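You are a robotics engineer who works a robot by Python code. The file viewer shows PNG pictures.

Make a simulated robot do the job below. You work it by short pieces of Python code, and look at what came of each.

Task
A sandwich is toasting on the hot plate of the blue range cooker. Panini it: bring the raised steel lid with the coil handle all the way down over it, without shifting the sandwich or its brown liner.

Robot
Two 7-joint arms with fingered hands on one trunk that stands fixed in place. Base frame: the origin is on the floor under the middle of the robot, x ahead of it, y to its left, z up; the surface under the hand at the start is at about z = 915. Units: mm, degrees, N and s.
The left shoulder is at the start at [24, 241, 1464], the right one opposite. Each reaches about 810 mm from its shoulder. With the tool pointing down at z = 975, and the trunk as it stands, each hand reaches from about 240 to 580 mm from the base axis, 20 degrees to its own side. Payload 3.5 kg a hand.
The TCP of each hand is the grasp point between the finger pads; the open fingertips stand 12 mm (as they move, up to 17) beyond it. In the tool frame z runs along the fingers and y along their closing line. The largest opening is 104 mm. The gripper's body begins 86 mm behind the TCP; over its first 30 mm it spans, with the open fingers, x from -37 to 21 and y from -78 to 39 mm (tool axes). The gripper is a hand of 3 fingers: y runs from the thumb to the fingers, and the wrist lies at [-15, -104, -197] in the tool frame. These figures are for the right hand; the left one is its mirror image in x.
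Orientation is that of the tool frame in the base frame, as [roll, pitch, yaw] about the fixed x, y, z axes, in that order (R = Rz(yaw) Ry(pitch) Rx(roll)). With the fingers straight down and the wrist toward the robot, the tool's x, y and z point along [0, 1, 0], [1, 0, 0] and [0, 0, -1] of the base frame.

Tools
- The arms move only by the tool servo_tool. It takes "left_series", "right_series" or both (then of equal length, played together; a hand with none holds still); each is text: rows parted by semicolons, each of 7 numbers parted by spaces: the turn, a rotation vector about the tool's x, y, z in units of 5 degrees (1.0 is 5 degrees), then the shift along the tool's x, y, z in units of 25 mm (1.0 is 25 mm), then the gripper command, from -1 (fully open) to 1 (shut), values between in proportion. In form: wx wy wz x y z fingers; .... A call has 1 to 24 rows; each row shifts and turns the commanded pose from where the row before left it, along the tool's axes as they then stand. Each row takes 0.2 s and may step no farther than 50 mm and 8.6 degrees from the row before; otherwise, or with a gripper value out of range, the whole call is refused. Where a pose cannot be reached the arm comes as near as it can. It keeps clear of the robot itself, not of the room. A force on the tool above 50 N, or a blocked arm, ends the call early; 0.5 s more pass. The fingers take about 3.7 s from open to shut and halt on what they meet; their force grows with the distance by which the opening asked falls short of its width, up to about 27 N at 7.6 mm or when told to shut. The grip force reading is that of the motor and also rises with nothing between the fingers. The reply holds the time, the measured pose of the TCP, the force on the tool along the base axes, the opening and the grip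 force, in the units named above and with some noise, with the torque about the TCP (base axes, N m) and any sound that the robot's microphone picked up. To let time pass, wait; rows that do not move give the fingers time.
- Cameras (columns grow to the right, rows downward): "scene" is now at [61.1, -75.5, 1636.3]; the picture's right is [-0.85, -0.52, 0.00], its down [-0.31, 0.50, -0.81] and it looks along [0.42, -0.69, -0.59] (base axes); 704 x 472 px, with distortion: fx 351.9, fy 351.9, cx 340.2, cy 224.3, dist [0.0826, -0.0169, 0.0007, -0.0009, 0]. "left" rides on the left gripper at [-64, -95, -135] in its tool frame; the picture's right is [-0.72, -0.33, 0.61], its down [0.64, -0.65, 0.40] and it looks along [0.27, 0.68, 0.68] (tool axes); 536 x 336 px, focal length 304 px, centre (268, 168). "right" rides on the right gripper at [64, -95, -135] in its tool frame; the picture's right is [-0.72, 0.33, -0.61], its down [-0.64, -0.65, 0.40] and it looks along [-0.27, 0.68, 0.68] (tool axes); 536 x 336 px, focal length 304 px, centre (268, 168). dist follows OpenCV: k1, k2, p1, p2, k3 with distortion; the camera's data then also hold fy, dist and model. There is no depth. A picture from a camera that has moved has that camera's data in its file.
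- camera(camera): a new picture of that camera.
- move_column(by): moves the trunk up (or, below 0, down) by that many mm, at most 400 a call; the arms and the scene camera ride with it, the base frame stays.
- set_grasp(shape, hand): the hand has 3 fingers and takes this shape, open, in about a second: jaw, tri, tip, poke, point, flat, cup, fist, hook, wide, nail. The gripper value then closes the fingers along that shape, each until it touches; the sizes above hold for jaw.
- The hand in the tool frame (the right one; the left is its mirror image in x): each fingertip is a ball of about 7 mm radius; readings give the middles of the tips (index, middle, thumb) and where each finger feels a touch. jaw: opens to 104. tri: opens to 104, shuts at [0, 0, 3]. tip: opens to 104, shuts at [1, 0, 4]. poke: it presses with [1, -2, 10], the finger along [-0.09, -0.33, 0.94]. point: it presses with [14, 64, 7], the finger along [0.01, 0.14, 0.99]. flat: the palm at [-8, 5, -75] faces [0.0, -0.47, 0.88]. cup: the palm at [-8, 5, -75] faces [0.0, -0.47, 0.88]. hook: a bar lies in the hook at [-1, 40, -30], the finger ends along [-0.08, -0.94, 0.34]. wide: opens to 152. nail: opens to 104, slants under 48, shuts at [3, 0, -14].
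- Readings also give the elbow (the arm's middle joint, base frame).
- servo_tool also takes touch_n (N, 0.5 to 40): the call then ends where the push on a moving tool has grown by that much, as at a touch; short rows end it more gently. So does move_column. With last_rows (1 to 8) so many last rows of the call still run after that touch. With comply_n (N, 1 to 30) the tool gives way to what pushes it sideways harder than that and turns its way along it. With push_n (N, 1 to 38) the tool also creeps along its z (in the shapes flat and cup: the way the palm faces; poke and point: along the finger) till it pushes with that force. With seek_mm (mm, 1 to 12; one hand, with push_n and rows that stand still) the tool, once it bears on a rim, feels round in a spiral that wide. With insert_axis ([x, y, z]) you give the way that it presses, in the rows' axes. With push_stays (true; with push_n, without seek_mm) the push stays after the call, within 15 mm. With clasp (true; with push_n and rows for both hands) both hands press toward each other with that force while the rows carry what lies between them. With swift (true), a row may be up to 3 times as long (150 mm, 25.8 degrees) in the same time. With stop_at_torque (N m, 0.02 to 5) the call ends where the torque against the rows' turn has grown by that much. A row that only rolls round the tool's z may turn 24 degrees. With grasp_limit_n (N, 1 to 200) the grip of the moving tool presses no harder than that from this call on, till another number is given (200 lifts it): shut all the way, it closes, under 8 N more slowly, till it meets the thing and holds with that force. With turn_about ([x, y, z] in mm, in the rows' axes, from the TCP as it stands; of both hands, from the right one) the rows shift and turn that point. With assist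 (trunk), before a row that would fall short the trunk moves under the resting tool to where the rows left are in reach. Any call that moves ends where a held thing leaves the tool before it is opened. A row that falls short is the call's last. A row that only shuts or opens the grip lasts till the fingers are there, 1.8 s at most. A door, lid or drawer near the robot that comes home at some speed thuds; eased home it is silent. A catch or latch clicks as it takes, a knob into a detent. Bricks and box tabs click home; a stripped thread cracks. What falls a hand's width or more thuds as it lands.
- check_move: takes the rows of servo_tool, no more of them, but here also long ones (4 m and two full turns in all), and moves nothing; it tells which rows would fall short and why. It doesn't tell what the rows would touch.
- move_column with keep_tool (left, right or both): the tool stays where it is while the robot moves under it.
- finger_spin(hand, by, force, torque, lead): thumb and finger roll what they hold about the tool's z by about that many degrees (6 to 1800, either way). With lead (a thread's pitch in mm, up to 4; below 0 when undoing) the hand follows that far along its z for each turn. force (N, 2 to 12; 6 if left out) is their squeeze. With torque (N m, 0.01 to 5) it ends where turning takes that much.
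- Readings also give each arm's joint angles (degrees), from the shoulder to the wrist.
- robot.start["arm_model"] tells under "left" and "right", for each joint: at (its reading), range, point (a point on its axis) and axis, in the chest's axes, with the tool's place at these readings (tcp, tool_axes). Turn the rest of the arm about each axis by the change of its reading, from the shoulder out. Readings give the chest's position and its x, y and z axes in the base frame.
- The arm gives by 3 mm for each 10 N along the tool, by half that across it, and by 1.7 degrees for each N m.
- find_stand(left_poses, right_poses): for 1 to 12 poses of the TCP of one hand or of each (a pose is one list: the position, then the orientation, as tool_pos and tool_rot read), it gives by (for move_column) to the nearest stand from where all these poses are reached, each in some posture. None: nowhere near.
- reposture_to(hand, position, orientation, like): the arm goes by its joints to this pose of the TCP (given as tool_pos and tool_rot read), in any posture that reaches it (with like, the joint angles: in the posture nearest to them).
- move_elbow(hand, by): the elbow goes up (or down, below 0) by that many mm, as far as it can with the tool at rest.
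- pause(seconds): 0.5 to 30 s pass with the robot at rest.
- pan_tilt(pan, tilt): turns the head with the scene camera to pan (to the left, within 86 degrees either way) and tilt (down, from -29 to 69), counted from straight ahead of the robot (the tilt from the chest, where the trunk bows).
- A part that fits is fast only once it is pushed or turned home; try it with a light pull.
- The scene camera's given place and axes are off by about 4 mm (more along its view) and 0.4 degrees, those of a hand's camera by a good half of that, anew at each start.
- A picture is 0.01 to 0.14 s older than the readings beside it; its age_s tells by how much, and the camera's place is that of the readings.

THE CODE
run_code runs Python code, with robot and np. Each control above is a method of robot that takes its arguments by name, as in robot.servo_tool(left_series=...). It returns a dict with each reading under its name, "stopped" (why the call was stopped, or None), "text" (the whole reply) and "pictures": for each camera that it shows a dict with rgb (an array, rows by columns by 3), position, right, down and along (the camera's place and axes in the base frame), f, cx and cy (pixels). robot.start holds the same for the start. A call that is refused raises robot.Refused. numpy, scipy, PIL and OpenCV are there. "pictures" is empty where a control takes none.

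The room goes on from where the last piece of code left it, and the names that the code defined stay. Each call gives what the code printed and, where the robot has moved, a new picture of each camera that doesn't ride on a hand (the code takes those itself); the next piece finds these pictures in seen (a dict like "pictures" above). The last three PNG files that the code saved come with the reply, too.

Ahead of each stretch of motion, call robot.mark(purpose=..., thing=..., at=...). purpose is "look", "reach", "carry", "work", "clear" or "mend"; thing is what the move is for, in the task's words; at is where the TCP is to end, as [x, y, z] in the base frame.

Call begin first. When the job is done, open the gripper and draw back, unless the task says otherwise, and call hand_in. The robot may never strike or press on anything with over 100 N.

Request:
begin()

```text
The code runs in /workdir/runs/start0.
t: 0.0
left_tool_pos: [343.7, -48.1, 1716.2]
left_tool_rot: [180.0, -0.1, 90.1]
left_contact_force: [-0.7, -0.1, -0.2]
left_moment: [0.01, -0.03, -0.02]
left_grip_width: 103.8
left_grip_force: 0.0
left_shape: jaw
left_fingertips: [[-6.2, 58.1, 2.8], [11.5, 58.7, 4.3], [-0.8, -59.0, 2.7]]
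left_joint angles: [148.3, -12.5, -69.9, 36.4, 90.3, -115.2, 52.6]
left_elbow: [171.0, 146.6, 1715.5]
right_tool_pos: [280.4, -298.4, 1684.6]
right_tool_rot: [180.0, 0.0, 90.0]
right_contact_force: [1.0, 0.2, 0.3]
right_moment: [0.04, -0.02, -0.02]
right_grip_width: 103.5
right_grip_force: 0.0
right_shape: jaw
right_fingertips: [[6.6, 58.3, 2.5], [-11.2, 59.2, 4.2], [-0.7, -59.0, 2.1]]
right_joint angles: [12.7, 138.4, 39.6, 89.8, -47.2, 93.6, -151.6]
right_elbow: [-3.7, -426.0, 1702.2]
trunk travel left (down, up): [-559.0, 195.0]
chest position: [4.1, -0.8, 1465.0]
chest axes: [[0.9999, 0.0002, -0.0105], [-0.0002, 1.0, 0.0], [0.0105, 0.0, 0.9999]]
head pan, tilt: [-58.6, 35.9]
at 0 s; pictures: scene
```

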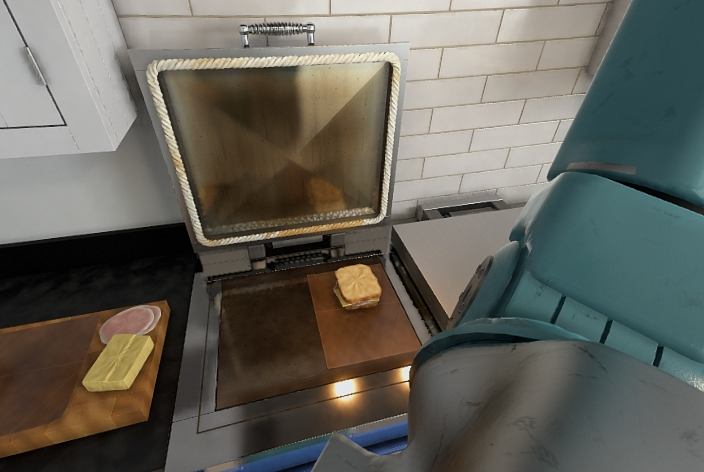

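```python
from PIL import Image
import cv2, json
s=robot.start
print({k:v for k,v in s.items() if k not in('pictures','text')})
P={}
for c in ['scene','left','right']:
    r=robot.camera(camera=c); p=r['pictures'][c]; P[c]=p
    print(c,{k:v for k,v in p.items() if k!='rgb'})
    im=Image.fromarray(p['rgb']); im=im.resize((im.width*2,im.height*2),Image.LANCZOS); im.save(c+'0.png')
```

```text
{'stopped': None, 't': 0.0, 'left_tool_pos': [343.7, -48.1, 1716.2], 'left_tool_rot': [180.0, -0.1, 90.1], 'left_contact_force': [-0.7, -0.1, -0.2], 'left_moment': [0.01, -0.03, -0.02], 'left_grip_width': 103.8, 'left_grip_force': 0.0, 'left_shape': 'jaw', 'left_fingertips': [[-6.2, 58.1, 2.8], [11.5, 58.7, 4.3], [-0.8, -59.0, 2.7]], 'left_joint angles': [148.3, -12.5, -69.9, 36.4, 90.3, -115.2, 52.6], 'left_elbow': [171.0, 146.6, 1715.5], 'right_tool_pos': [280.4, -298.4, 1684.6], 'right_tool_rot': [180.0, 0.0, 90.0], 'right_contact_force': [1.0, 0.2, 0.3], 'right_moment': [0.04, -0.02, -0.02], 'right_grip_width': 103.5, 'right_grip_force': 0.0, 'right_shape': 'jaw', 'right_fingertips': [[6.6, 58.3, 2.5], [-11.2, 59.2, 4.2], [-0.7, -59.0, 2.1]], 'right_joint angles': [12.7, 138.4, 39.6, 89.8, -47.2, 93.6, -151.6], 'right_elbow': [-3.7, -426.0, 1702.2], 'trunk travel left (down, up)': [-559.0, 195.0], 'chest position': [4.1, -0.8, 1465.0], 'chest axes': [[0.9999, 0.0002, -0.0105], [-0.0002, 1.0, 0.0], [0.0105, 0.0, 0.9999]], 'head pan, tilt': [-58.6, 35.9], 'arm_model': {'left': {'at': [148.29, -12.54, -69.93, 36.39, 90.27, -115.17, 52.63], 'range': [[-66.0, 170.0], [-23.0, 147.0], [-147.0, 147.0], [2.0, 144.0], [-164.0, 164.0], [-115.0, 115.0], [-172.0, 172.0]], 'point': [[20.0, 173.5, 0.0], [20.0, 240.5, 0.0], [66.4, 220.9, 75.1], [163.3, 148.7, 250.7], [196.9, 102.1, 324.6], [230.3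, -33.9, 451.9], [263.9, -33.9, 408.3]], 'axis': [[0.0, -1.0, 0.0], [-0.8507, 0.0, 0.5256], [-0.5131, 0.2171, -0.8304], [0.7599, -0.3349, -0.5571], [-0.1762, 0.7188, -0.6725], [-0.6292, -0.6077, -0.4846], [-0.6102, 0.0, 0.7923]], 'slides': [False, False, False, False, False, False, False], 'tcp': [336.8, -49.1, 255.7], 'tool_axes': [[-0.0007, 1.0, -0.0006], [0.9999, 0.0007, 0.0105], [0.0105, -0.0006, -0.9999]]}, 'right': {'at': [12.71, 138.41, 39.61, 89.79, -47.19, 93.55, -151.63], 'range': [[-66.0, 170.0], [-23.0, 147.0], [-147.0, 147.0], [2.0, 144.0], [-164.0, 164.0], [-115.0, 115.0], [-172.0, 172.0]], 'point': [[20.0, -173.5, 0.0], [20.0, -240.5, 0.0], [5.1, -300.6, 66.0], [-10.7, -427.0, 236.8], [43.1, -403.9, 309.8], [167.6, -314.0, 420.5], [201.2, -314.0, 377.0]], 'axis': [[0.0, -1.0, 0.0], [-0.9755, 0.0, -0.22], [-0.1645, -0.6638, 0.7296], [-0.7344, 0.5762, 0.3586], [0.6578, 0.4744, 0.585], [-0.3767, 0.8798, -0.29], [0.6102, 0.0001, -0.7922]], 'slides': [False, False, False, False, False, False, False], 'tcp': [274.1, -298.9, 224.4], 'tool_axes': [[-0.0002, 1.0, 0.0], [0.9999, 0.0002, 0.0106], [0.0106, 0.0, -0.9999]]}}}
scene {'position': array([  61.1,  -75.5, 1636.3]), 'right': array([-0.853 , -0.5219,  0.    ]), 'down': array([-0.306 ,  0.5001, -0.8101]), 'along': array([ 0.4228, -0.691 , -0.5863]), 'f': 351.9, 'cx': 340.2, 'cy': 224.3, 'fy': 351.9, 'dist': array([ 0.0826, -0.0169,  0.0007, -0.0009,  0.    ]), 'model': 'radial', 'age_s': 0.031}
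left {'position': array([ 250.3, -112.3, 1853.9]), 'right': array([-0.3259, -0.7201, -0.6126]), 'down': array([-0.653 ,  0.64  , -0.4049]), 'along': array([ 0.6836,  0.2681, -0.6788]), 'f': 304.3, 'cx': 268.0, 'cy': 168.0, 'age_s': 0.019}
right {'position': array([ 186.1, -236.7, 1821.2]), 'right': array([ 0.3257, -0.7196,  0.6132]), 'down': array([-0.6521, -0.6406, -0.4053]), 'along': array([ 0.6845, -0.2679, -0.678 ]), 'f': 304.3, 'cx': 268.0, 'cy': 168.0, 'age_s': 0.017}
at 0 s; pictures: scene0.png, left0.png, right0.png
```

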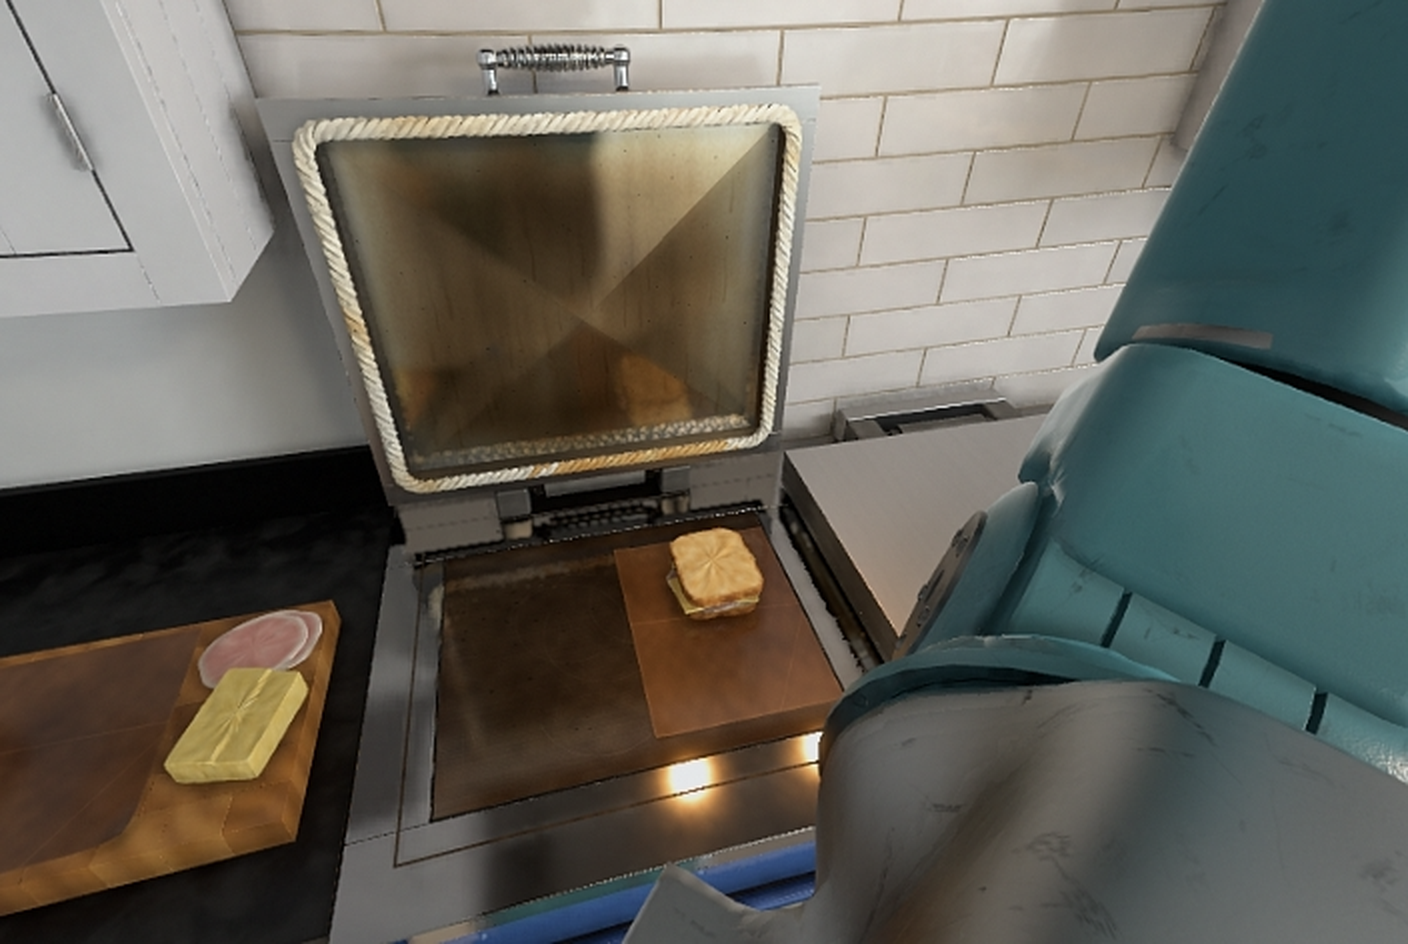

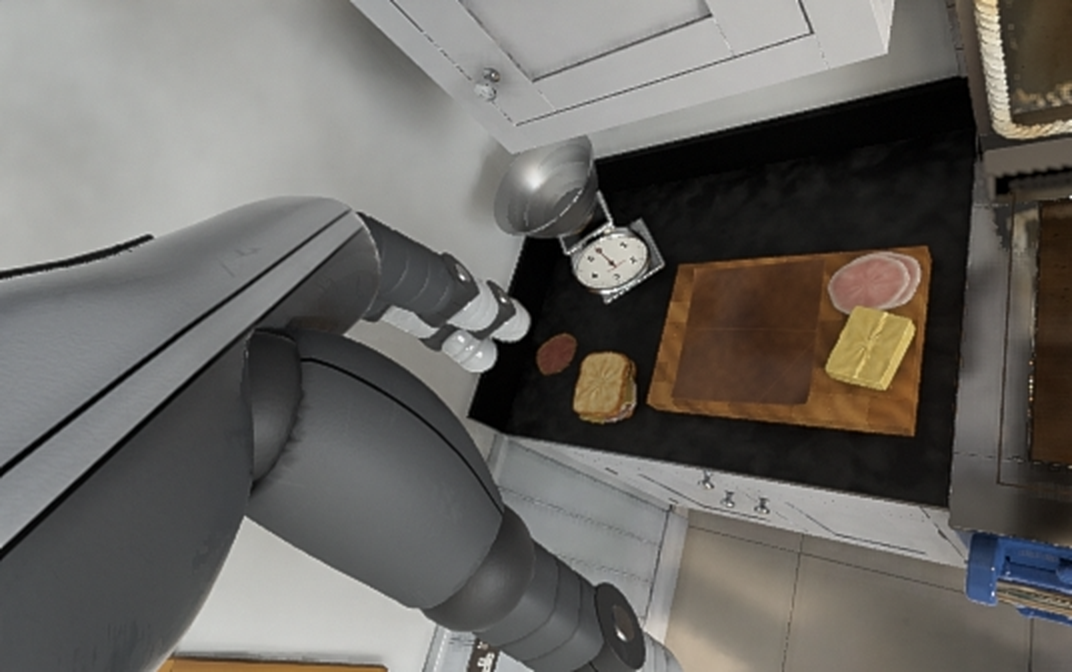

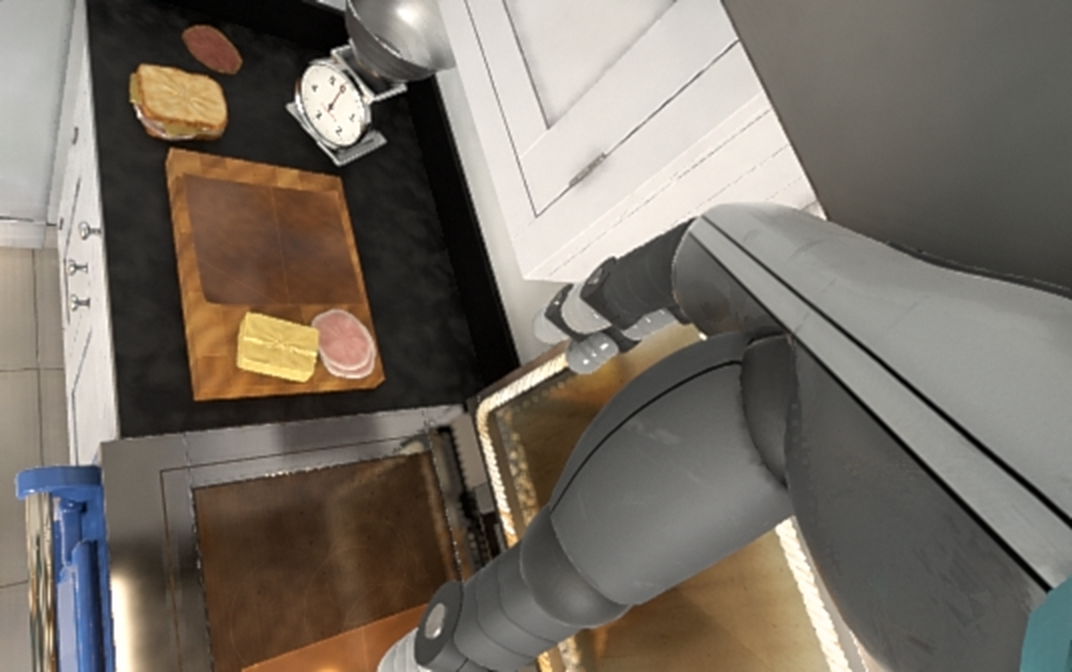

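```python
def ray(p,u,v):
    if 'dist' in p:
        K=np.array([[p['f'],0,p['cx']],[0,p.get('fy',p['f']),p['cy']],[0,0,1]])
        x,y=cv2.undistortPoints(np.array([[[u,v]]],float),K,np.array(p['dist'],float))[0,0]
    else: x,y=(u-p['cx'])/p['f'],(v-p['cy'])/p['f']
    d=x*np.array(p['right'])+y*np.array(p['down'])+np.array(p['along'])
    return np.array(p['position'],float),d/np.linalg.norm(d)
def proj(p,X):
    d=np.array(X,float)-p['position']; z=d@p['along']; x=d@p['right']/z; y=d@p['down']/z
    if 'dist' in p:
        k1,k2,p1,p2,k3=p['dist']; r=x*x+y*y; f=1+k1*r+k2*r*r
        x,y=x*f+2*p1*x*y+p2*(r+2*x*x), y*f+p1*(r+2*y*y)+2*p2*x*y
    return np.array([p['cx']+p['f']*x,p['cy']+p['f']*y])
def tri(rs):
    A=sum(np.eye(3)-np.outer(d,d) for o,d in rs); b=sum((np.eye(3)-np.outer(d,d))@o for o,d in rs)
    X=np.linalg.solve(A,b); return X,[round(float(np.linalg.norm(np.cross(X-o,d))),1) for o,d in rs]
def onz(p,u,v,z):
    o,d=ray(p,u,v); return o+d*(z-o[2])/d[2]
np.set_printoptions(precision=1,suppress=True)
def T(**k): return tri([ray(P[c],v[0]/2,v[1]/2) for c,v in k.items()])
print('A',T(scene=(331,601),left=(929,246),right=(383,381)))
print('B',T(scene=(294,838),left=(915,435),right=(196,399)))
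print('C',T(scene=(431,821),left=(1031,461),right=(193,489)))
print('C2',T(scene=(395,865),left=(1000,484),right=(161,471)))
print('D',T(left=(950,526),right=(102,443)))
print('cab',T(scene=(231,301),left=(888,53),right=(527,277)))
print('rope',T(scene=(408,483),left=(1003,128),right=(484,407)))
for n,q in dict(fl=(431,821),fr=(820,728),bl=(443,562),br=(757,513),cl1=(330,940),cl2=(388,548),f1=(410,940),f2=(815,828)).items(): print(n,onz(P['scene'],q[0]/2,q[1]/2,920))
def crop(p,box,s,name):
    im=Image.fromarray(p['rgb']).crop(box); im.resize((im.width*s,im.height*s),Image.BICUBIC).save(name)
crop(P['scene'],(220,10,340,70),10,'a.png')
crop(P['scene'],(180,200,450,310),5,'b.png')
```

```text
A (array([ 746.3, -370.1,  961.4]), [1.8, 4.9, 6.2])
B (array([ 556. , -178.5,  926.2]), [2.6, 4.4, 3.3])
C (array([ 457.9, -253.9,  923.5]), [2.9, 4.9, 3.2])
C2 (array([ 453.7, -209.4,  927.3]), [2.7, 4.5, 3.1])
D (array([ 459. , -129.9,  863.4]), [0.5, 0.5])
cab (array([ 710.5, -373.8, 1365.3]), [3.3, 3.9, 1.2])
rope (array([ 786.4, -529.6, 1020.6]), [6.7, 5.6, 3.6])
fl [ 460.5 -257.8  920. ]
fr [ 169.3 -549.6  920. ]
bl [ 720.5 -513.6  920. ]
br [ 388.9 -837.1  920. ]
cl1 [ 458.1 -146.3  920. ]
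cl2 [ 808.4 -493.8  920. ]
f1 [ 398.8 -180.2  920. ]
f2 [ 133.5 -447.3  920. ]
at 0 s; pictures: a.png, b.png
```

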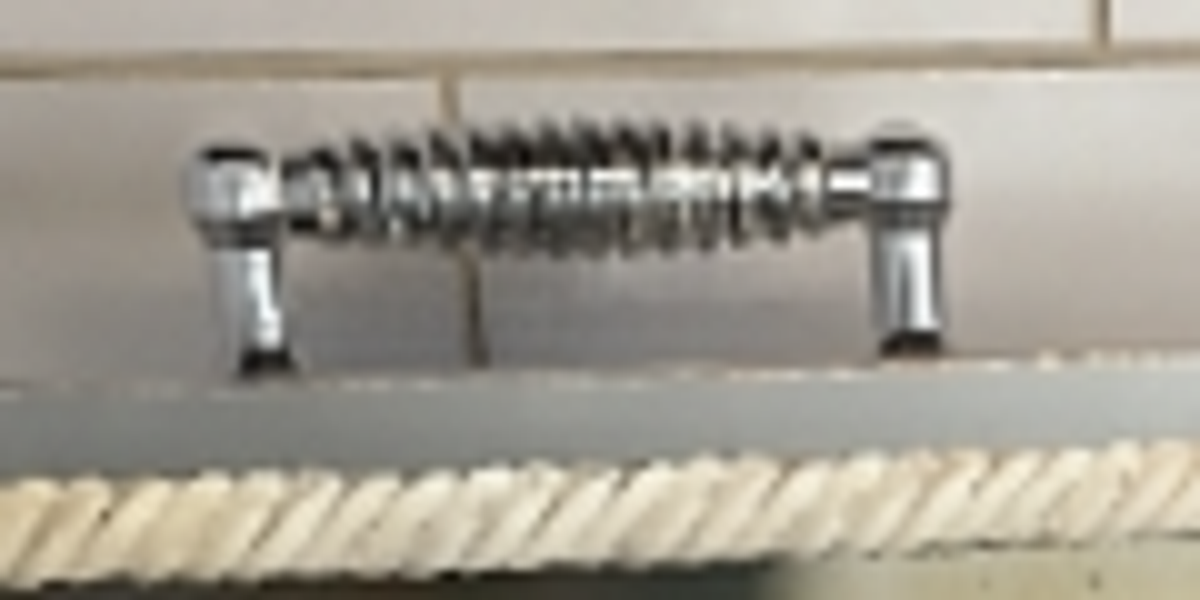

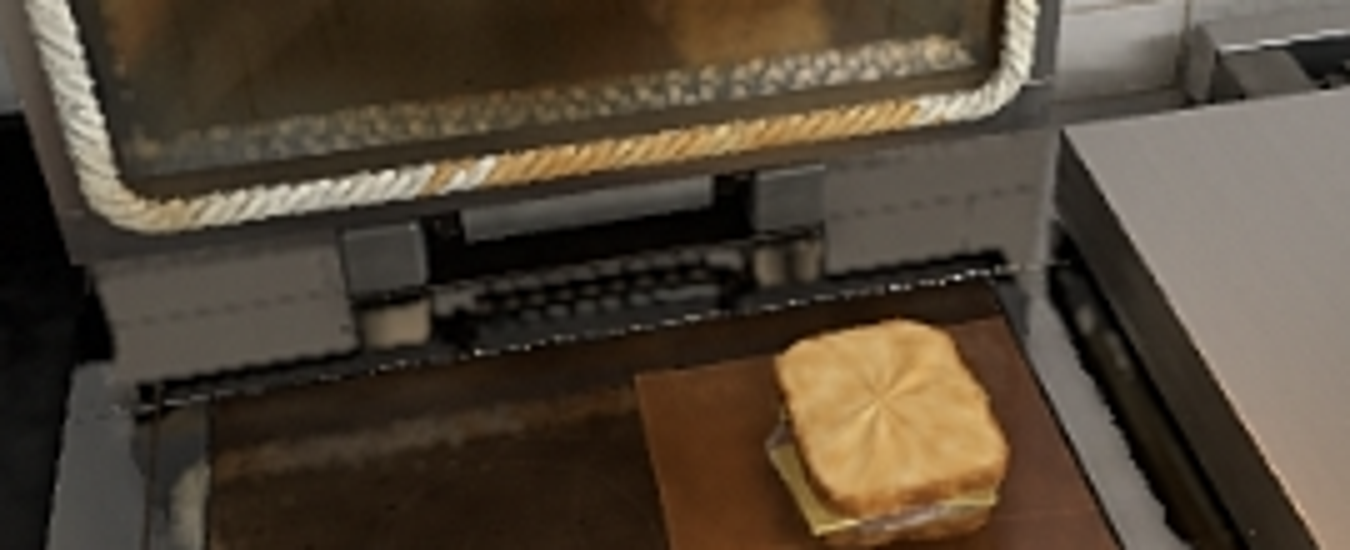

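```python
a=np.radians(-45); Dv=np.array([np.cos(a),np.sin(a),0]); Lv=np.array([-np.sin(a),np.cos(a),0]); Zv=np.array([0,0,1.])
M=np.array([Dv,Lv,Zv])
def onl(p,u,v,l):
    o,d=ray(p,u,v); return M@(o+d*(l-o@Lv)/(d@Lv))
def ond(p,u,v,dd):
    o,d=ray(p,u,v); return M@(o+d*(dd-o@Dv)/(d@Dv))
S=P['scene']
def pair(p,q1,q2,w):
    o,d1=ray(p,*q1); o,d2=ray(p,*q2); o=M@o; d1=M@d1; d2=M@d2
    d1/=np.hypot(d1[0],d1[2]); d2/=np.hypot(d2[0],d2[2])
    t=w/(d1[1]-d2[1]); return o+t*d1,o+t*d2
for w in (520,540,560,580):
    print(w,'bottom',pair(S,(194.5,253),(391.5,224.5),w),'top',pair(S,(128.5,49),(410.5,42.5),w))
for w in (120,130,140,150): print(w,pair(S,(243.2,29),(310.5,27.5),w))
print('rope',M@np.array([786.4,-529.6,1020.6]))
for z in (980,990,1000,1010): print(z,M@onz(S,392.5,226,z),M@onz(S,449,318,z))
print(M@onz(S,391.5,245,925),M@onz(S,442,331,925))
crop(P['left'],(446,0,536,150),7,'a.png')
crop(P['right'],(180,150,450,336),5,'b.png')
crop(S,(370,170,540,350),6,'c.png')
```

```text
520 bottom (array([ 839.8,  183.3, 1058.2]), array([ 839.4, -336.7, 1057.6])) top (array([ 848.4,  182.1, 1511.5]), array([ 847.8, -337.9, 1507.6]))
540 bottom (array([ 868.4,  190.7, 1035.9]), array([ 868. , -349.3, 1035.4])) top (array([ 877.3,  189.5, 1506.7]), array([ 876.6, -350.5, 1502.6]))
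560 bottom (array([ 897. ,  198.2, 1013.7]), array([ 896.5, -361.8, 1013.1])) top (array([ 906.2,  196.9, 1501.9]), array([ 905.5, -363.1, 1497.7]))
580 bottom (array([925.6, 205.6, 991.5]), array([ 925.1, -374.4,  990.9])) top (array([ 935.2,  204.3, 1497.1]), array([ 934.4, -375.7, 1492.7]))
120 (array([ 835.9,  -12.3, 1541.5]), array([ 835.9, -132.3, 1541.6]))
130 (array([ 897.5,  -12.5, 1533.6]), array([ 897.5, -142.5, 1533.7]))
140 (array([ 959.1,  -12.7, 1525.7]), array([ 959.1, -152.7, 1525.8]))
150 (array([1020.7,  -12.8, 1517.8]), array([1020.7, -162.8, 1517.9]))
rope [ 930.6  181.6 1020.6]
980 [ 930.7 -380.8  980. ] [ 561.6 -380.1  980. ]
990 [ 918.  -375.1  990. ] [ 554.5 -374.5  990. ]
1000 [ 905.3 -369.5 1000. ] [ 547.4 -368.9 1000. ]
1010 [ 892.6 -363.8 1010. ] [ 540.4 -363.2 1010. ]
[ 904.6 -372.7  925. ] [ 569.  -376.1  925. ]
at 0 s; pictures: a.png, b.png, c.png
```

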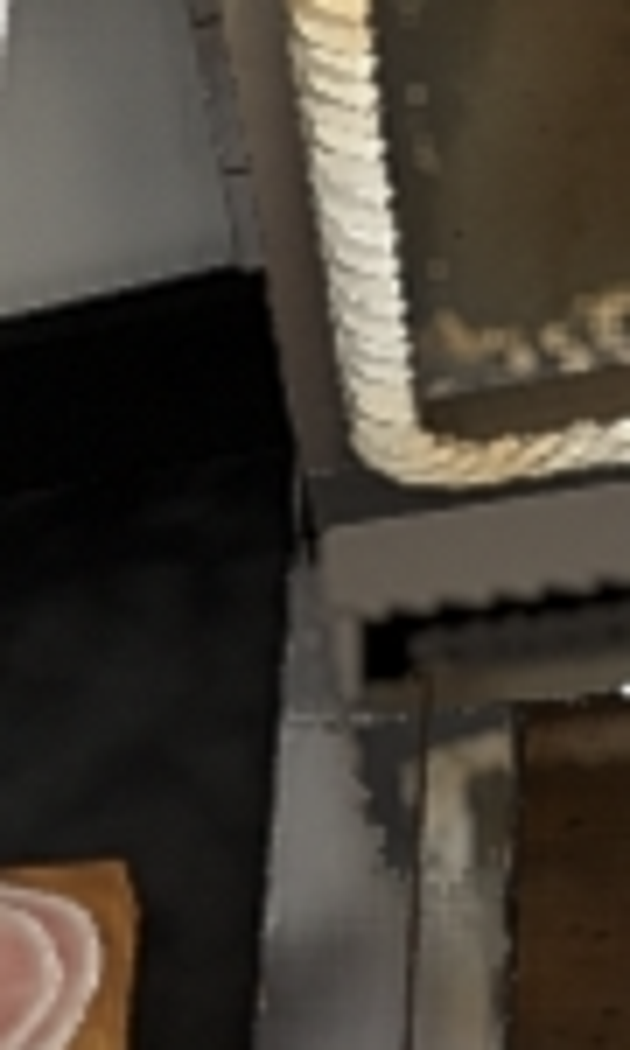

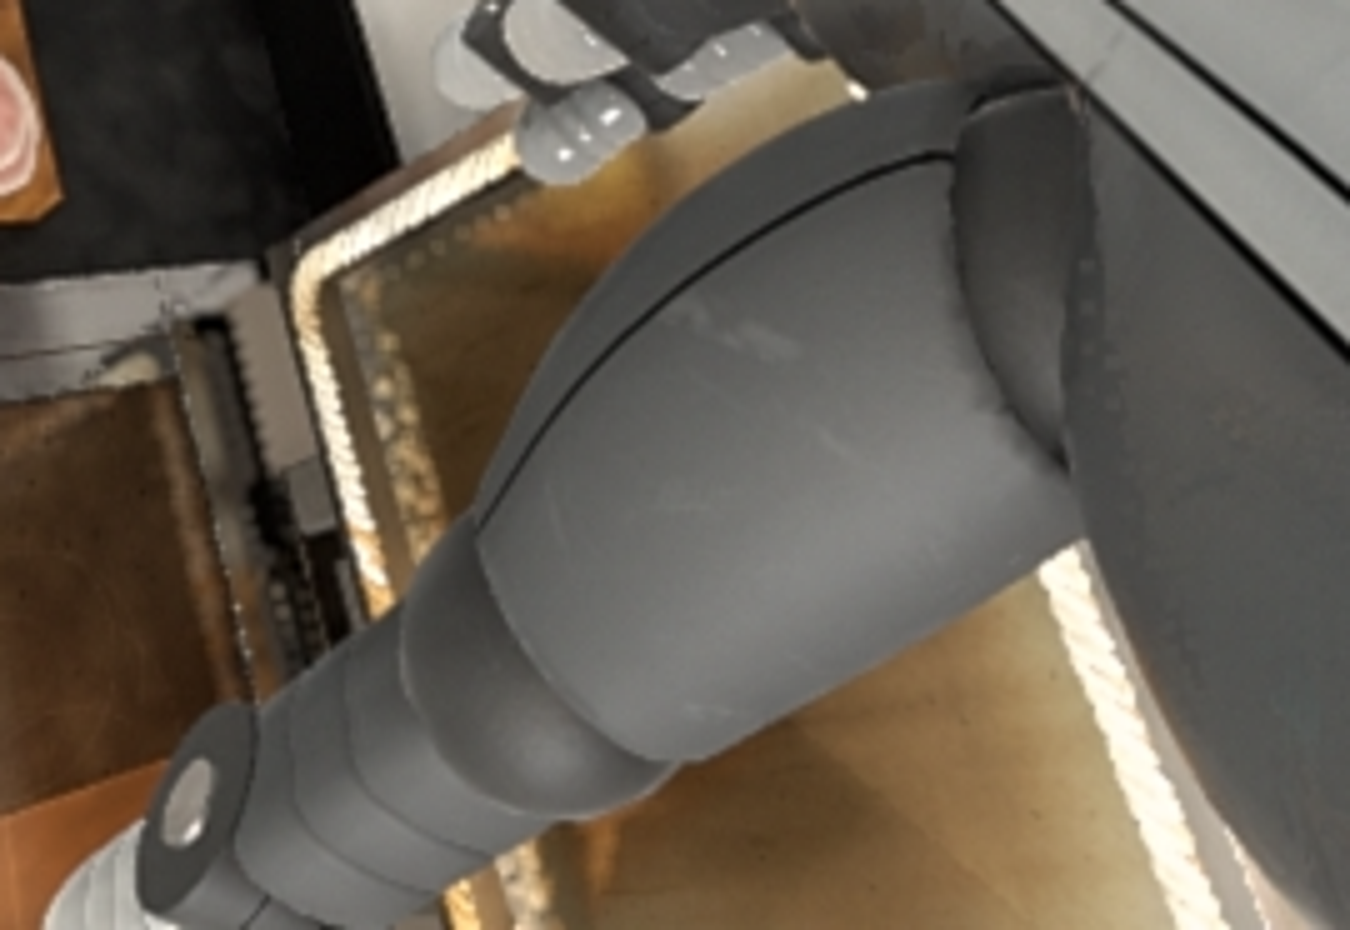

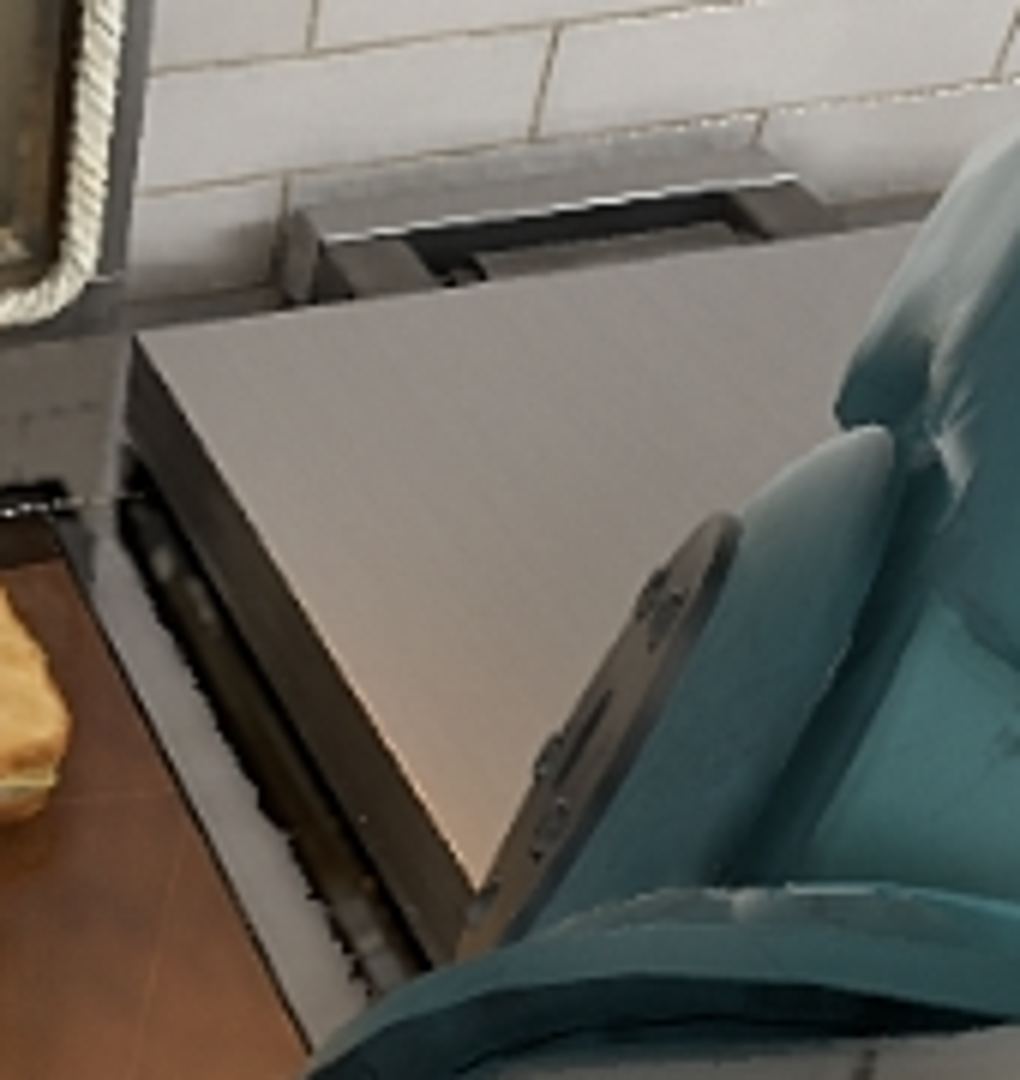

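```python
robot.mark(purpose="look",thing="coil handle and the room above the lid",at=[280,-298,1685])
r=robot.pan_tilt(pan=-50,tilt=12)
print(r['text'])
p=robot.camera(camera='scene')['pictures']['scene']; S1=p
print({k:v for k,v in p.items() if k!='rgb'})
crop(p,(0,0,704,472),2,'a.png')
```

```text
t: 1.3
left_tool_pos: [343.7, -48.1, 1716.3]
left_tool_rot: [180.0, -0.1, 90.0]
left_contact_force: [0.1, 0.1, -0.2]
left_moment: [0.0, -0.01, -0.01]
left_grip_width: 103.8
left_grip_force: 0.0
left_shape: jaw
left_fingertips: [[-6.2, 58.1, 2.8], [11.5, 58.7, 4.3], [-0.8, -59.0, 2.7]]
left_joint angles: [148.3, -12.5, -69.9, 36.4, 90.3, -115.2, 52.6]
left_elbow: [171.0, 146.6, 1715.5]
right_tool_pos: [280.4, -298.4, 1684.6]
right_tool_rot: [180.0, 0.0, 90.0]
right_contact_force: [-0.8, 0.2, -0.6]
right_moment: [-0.04, -0.01, -0.01]
right_grip_width: 103.5
right_grip_force: 0.1
right_shape: jaw
right_fingertips: [[6.6, 58.3, 2.5], [-11.2, 59.2, 4.2], [-0.7, -59.0, 2.1]]
right_joint angles: [12.7, 138.4, 39.6, 89.8, -47.2, 93.5, -151.6]
right_elbow: [-3.7, -426.0, 1702.2]
trunk travel left (down, up): [-559.0, 195.0]
chest position: [4.1, -0.8, 1464.9]
chest axes: [[0.9999, 0.0, -0.0105], [0.0, 1.0, 0.0], [0.0105, 0.0, 0.9999]]
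head pan, tilt: [-49.9, 12.0]
{'position': array([  75.7,  -72.3, 1675.1]), 'right': array([-0.8, -0.6,  0. ]), 'down': array([-0.1,  0.2, -1. ]), 'along': array([ 0.6, -0.7, -0.2]), 'f': 351.9, 'cx': 340.2, 'cy': 224.3, 'fy': 351.9, 'dist': array([ 0.1, -0. ,  0. , -0. ,  0. ]), 'model': 'radial', 'age_s': 0.015}
at 1 s; pictures: scene, a.png
```

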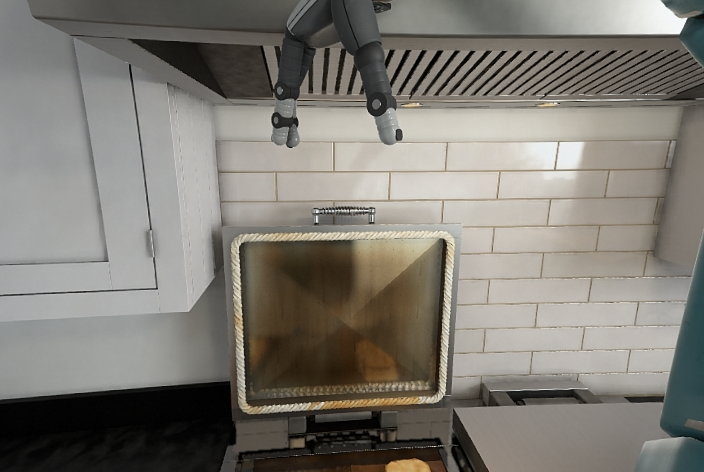

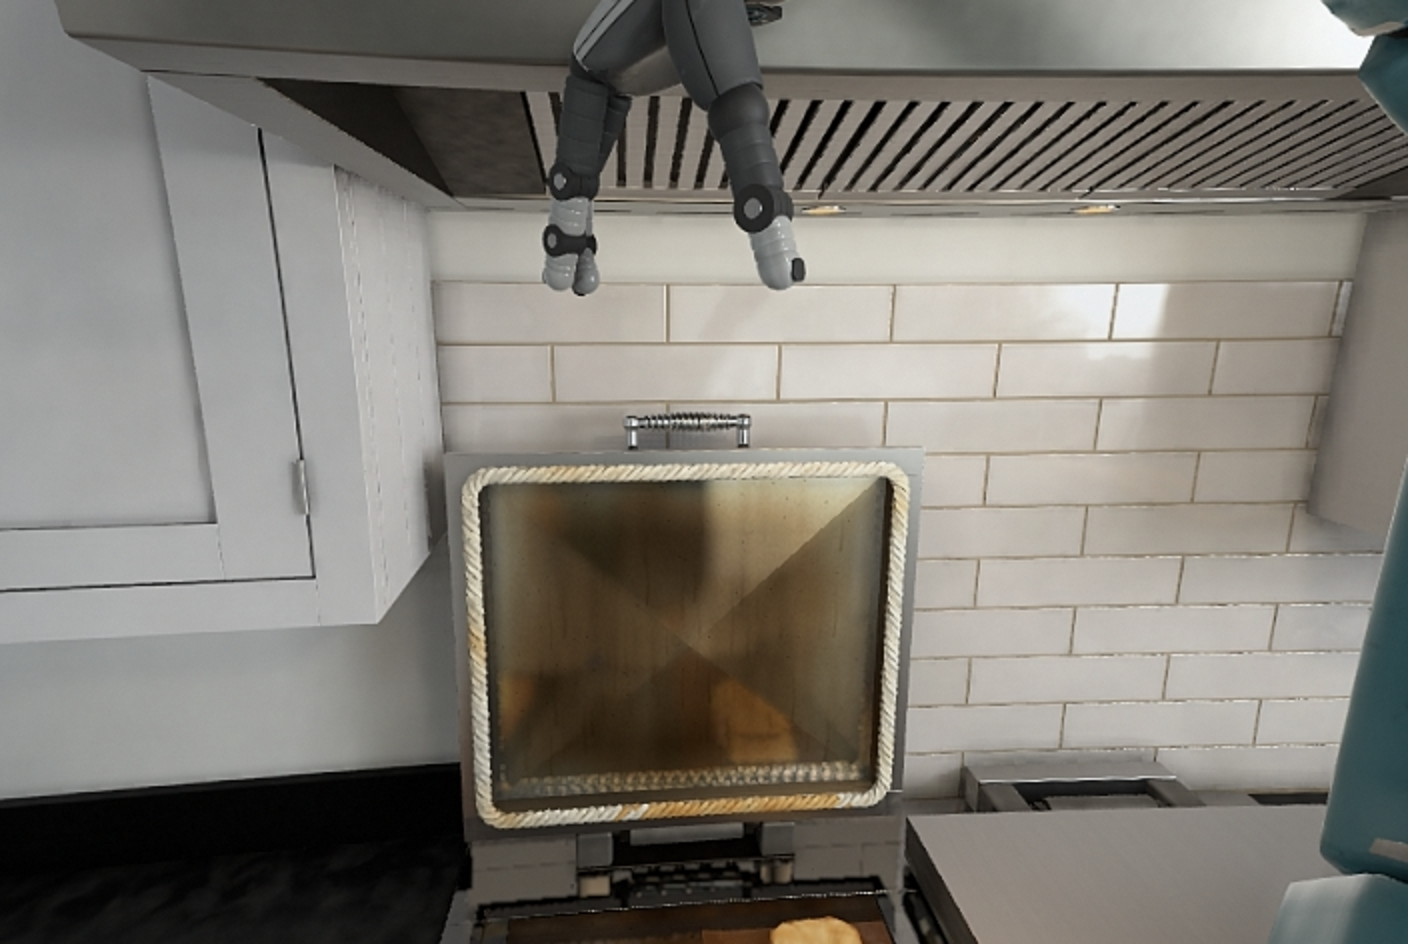

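```python
P['s1']=S1
def TC(**k):
    X,e=T(**k); return M@X,e
print('hood',TC(s1=(66,34),right=(826,218)))
print('cab',TC(s1=(376,623),scene=(231,301),left=(888,53),right=(527,277)))
print('hl',TC(s1=(631,422),scene=(486.4,58)),'hr',TC(s1=(744,421),scene=(621,55)))
print('lid tl',TC(s1=(443,452),scene=(257,98)),'tr',TC(s1=(925,447),scene=(821,85)))
for l in (220,230,240): print(l,onl(S1,33,17,l),onl(S1,214,104,l),'cab back',onl(S1,223,262,l),onl(S,137,116,l),'cab front',onl(S1,188,311.5,l))
crop(S1,(300,195,390,245),12,'a.png')
crop(S1,(220,360,640,472),4,'b.png')
```

```text
hood (array([ 334.5,   55.9, 1766.3]), [83.9, 83.9])
cab (array([ 764.5,  237.4, 1367.7]), [1.9, 3.2, 4.1, 1.7])
hl (array([1020.9,  -12. , 1517.5]), [0.9, 0.9]) hr (array([ 998.2, -158.3, 1520.6]), [0.8, 0.8])
lid tl (array([1008.5,  225. , 1484.5]), [1.9, 1.9]) tr (array([1002.7, -404.4, 1480.7]), [1.1, 1.1])
220 [ 454.   220.  1775.9] [1001.2  220.  1776.3] cab back [ 971.3  220.  1400.5] [ 896.2  220.  1383.5] cab front [ 714.6  220.  1392.8]
230 [ 470.1  230.  1780.5] [1042.4  230.  1780.9] cab back [1011.1  230.  1387.9] [ 930.9  230.  1372.5] cab front [ 742.7  230.  1379.8]
240 [ 486.1  240.  1785.2] [1083.6  240.  1785.6] cab back [1051.   240.  1375.3] [ 965.7  240.  1361.5] cab front [ 770.7  240.  1366.8]
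at 1 s; pictures: a.png, b.png
```

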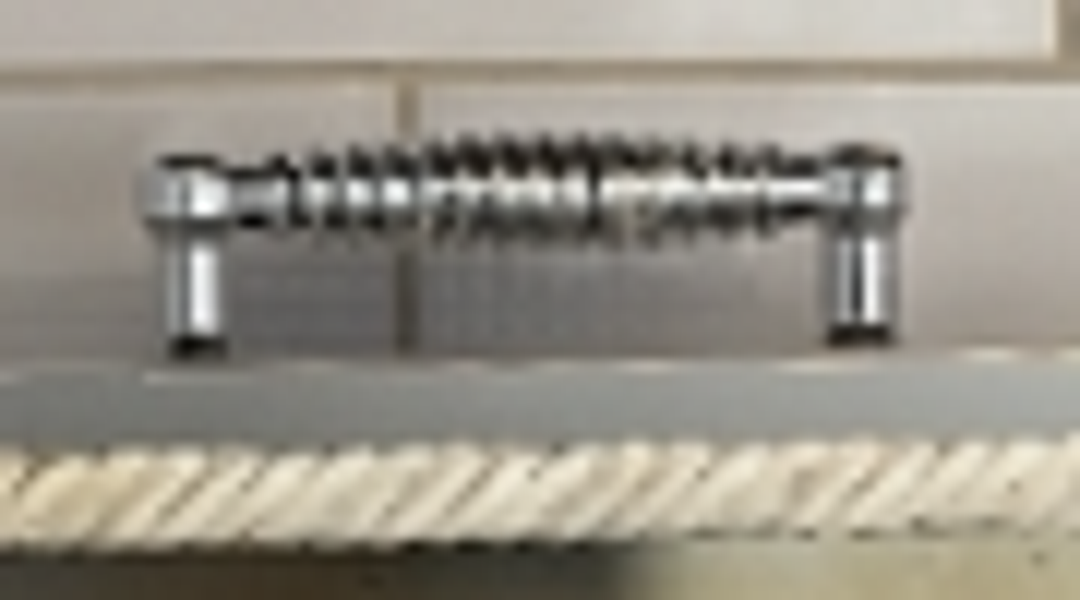

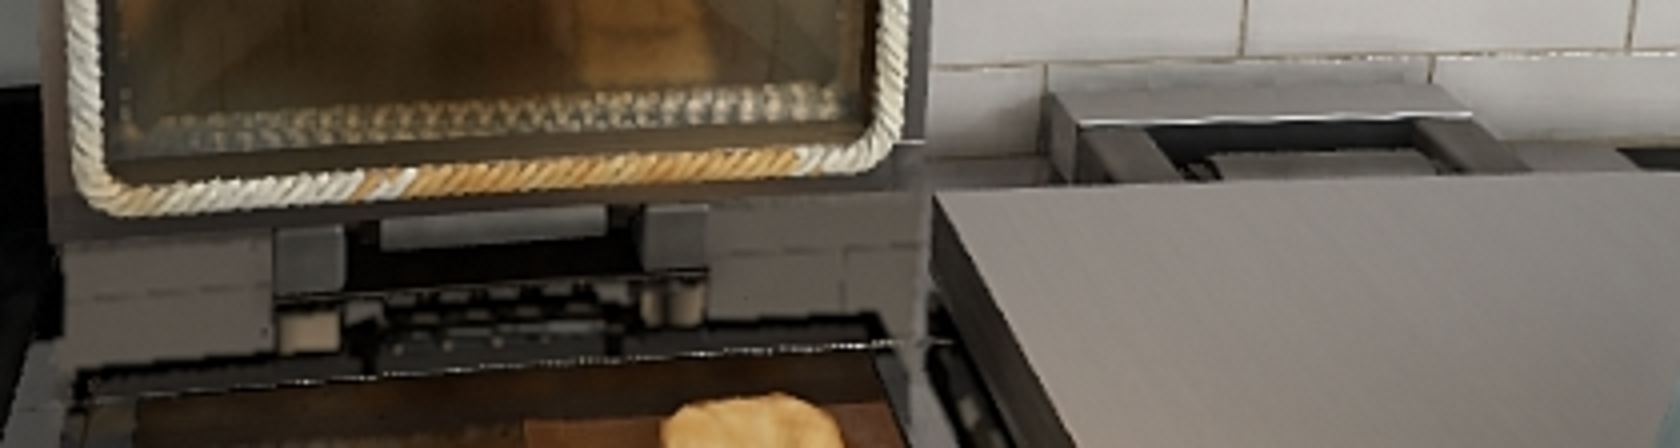

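```python
from scipy.spatial.transform import Rotation as Rot, Slerp
from scipy.interpolate import CubicSpline, PchipInterpolator
def B(c): return M.T@np.array(c,float)
def Rphi(phi,yaw=0):
    f=np.radians(phi); z=np.cos(f)*Dv-np.sin(f)*Zv; y=np.sin(f)*Dv+np.cos(f)*Zv; x=np.cross(y,z)
    return np.array([x,y,z]).T@Rot.from_euler('y',yaw,degrees=True).as_matrix()
def pose(r,h='right'): return np.array(r[h+'_tool_pos'],float),Rot.from_euler('xyz',r[h+'_tool_rot'],degrees=True).as_matrix()
def rows(p0,R0,seq):
    out=[]
    for p,R,g in seq:
        w=Rot.from_matrix(R0.T@R).as_rotvec(degrees=True)/5; t=R0.T@(p-p0)/25
        out.append(' '.join('%.4f'%v for v in [*w,*t,g])); p0,R0=p,R
    return '; '.join(out)
def eul(R): return [float(v) for v in Rot.from_matrix(R).as_euler('xyz',degrees=True)]
p0,R0=pose(r)
W=np.array([-15,-104,-197.])
print(M@p0,M@(p0+R0@W))
def arc(th,hd=950,hz=967,rad=560,l=-82): t=np.radians(th); return B([hd-rad*np.cos(t),l,hz+rad*np.sin(t)])
for f0,f1,y1 in [(45,45,0),(40,55,0),(40,70,0),(40,50,20),(30,40,25)]:
    seq=[(B([400,-40,1560]),Rot.from_euler('z',20,degrees=True).as_matrix()@Rphi(75),-1),(B([560,-82,1540]),Rphi(50),-0.5),(B([820,-82,1570]),Rphi(f0),0)]
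    for th in np.linspace(90,0,13):
        s_=1-th/90; seq.append((arc(th),Rphi(f0+(f1-f0)*s_,y1*s_),0))
    c=robot.check_move(right_series=rows(p0,R0,seq)); print(f0,f1,y1,c['text'],'\nwrist end',seq[-1][0]+seq[-1][1]@W)
```

```text
[ 409.3  -12.7 1684.6] [ 346.3  -96.9 1881.6]
45 45 0 right hand would fall short: row 9, 10, 11, 12, 13, 14, 15, 16 (row 9: joint 4, 5 at its end (1 is at the shoulder); short by 20.0 mm and 0.0 degrees; another posture of the arm reaches the last pose; with assist the robot looks for a place from which the rows are in reach)
right fingertips at the last pose, as now bent (base frame): [[252.0, -360.0, 1008.0], [241.0, -374.0, 1008.0], [189.0, -306.0, 925.0]] 
wrist end [  56.7 -193.9 1032.8]
40 55 0 right hand would fall short: row 9, 10, 11, 12, 13, 14, 15, 16 (row 9: joint 4 at its end (1 is at the shoulder); short by 19.0 mm and 0.0 degrees; another posture of the arm reaches the last pose; with assist the robot looks for a place from which the rows are in reach)
right fingertips at the last pose, as now bent (base frame): [[257.0, -365.0, 999.0], [246.0, -378.0, 999.0], [184.0, -301.0, 933.0]] 
wrist end [  67.  -204.2 1068.7]
40 70 0 right hand would fall short: row 9, 10, 11, 12, 13, 14, 15, 16 (row 9: joint 4 at its end (1 is at the shoulder); short by 4.0 mm and 0.0 degrees; another posture of the arm reaches the last pose; with assist the robot looks for a place from which the rows are in reach)
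right fingertips at the last pose, as now bent (base frame): [[261.0, -369.0, 986.0], [250.0, -382.0, 985.0], [179.0, -296.0, 947.0]] 
wrist end [  90.4 -227.6 1116.5]
40 50 20 right hand would fall short: row 9, 10, 11, 12, 13, 14, 15, 16 (row 9: joint 5 at its end (1 is at the shoulder); short by 50.0 mm and 1.0 degrees; another posture of the arm reaches the last pose; with assist the robot looks for a place from which the rows are in reach)
right fingertips at the last pose, as now bent (base frame): [[254.0, -361.0, 1005.0], [247.0, -376.0, 1001.0], [187.0, -303.0, 929.0]] 
wrist end [  22.  -253.2 1038. ]
30 40 25 right hand would fall short: row 3, 4, 5, 6, 7, 8, 9, 10, 11, 12, 13, 14, 15, 16 (row 3: joint 5 at its end (1 is at the shoulder); short by 5.0 mm and 1.0 degrees; another posture of the arm reaches the last pose; with assist the robot looks for a place from which the rows are in reach)
right fingertips at the last pose, as now bent (base frame): [[249.0, -356.0, 1013.0], [243.0, -372.0, 1008.0], [193.0, -308.0, 922.0]] 
wrist end [   8.8 -261.7  998. ]
at 1 s; pictures: scene
```

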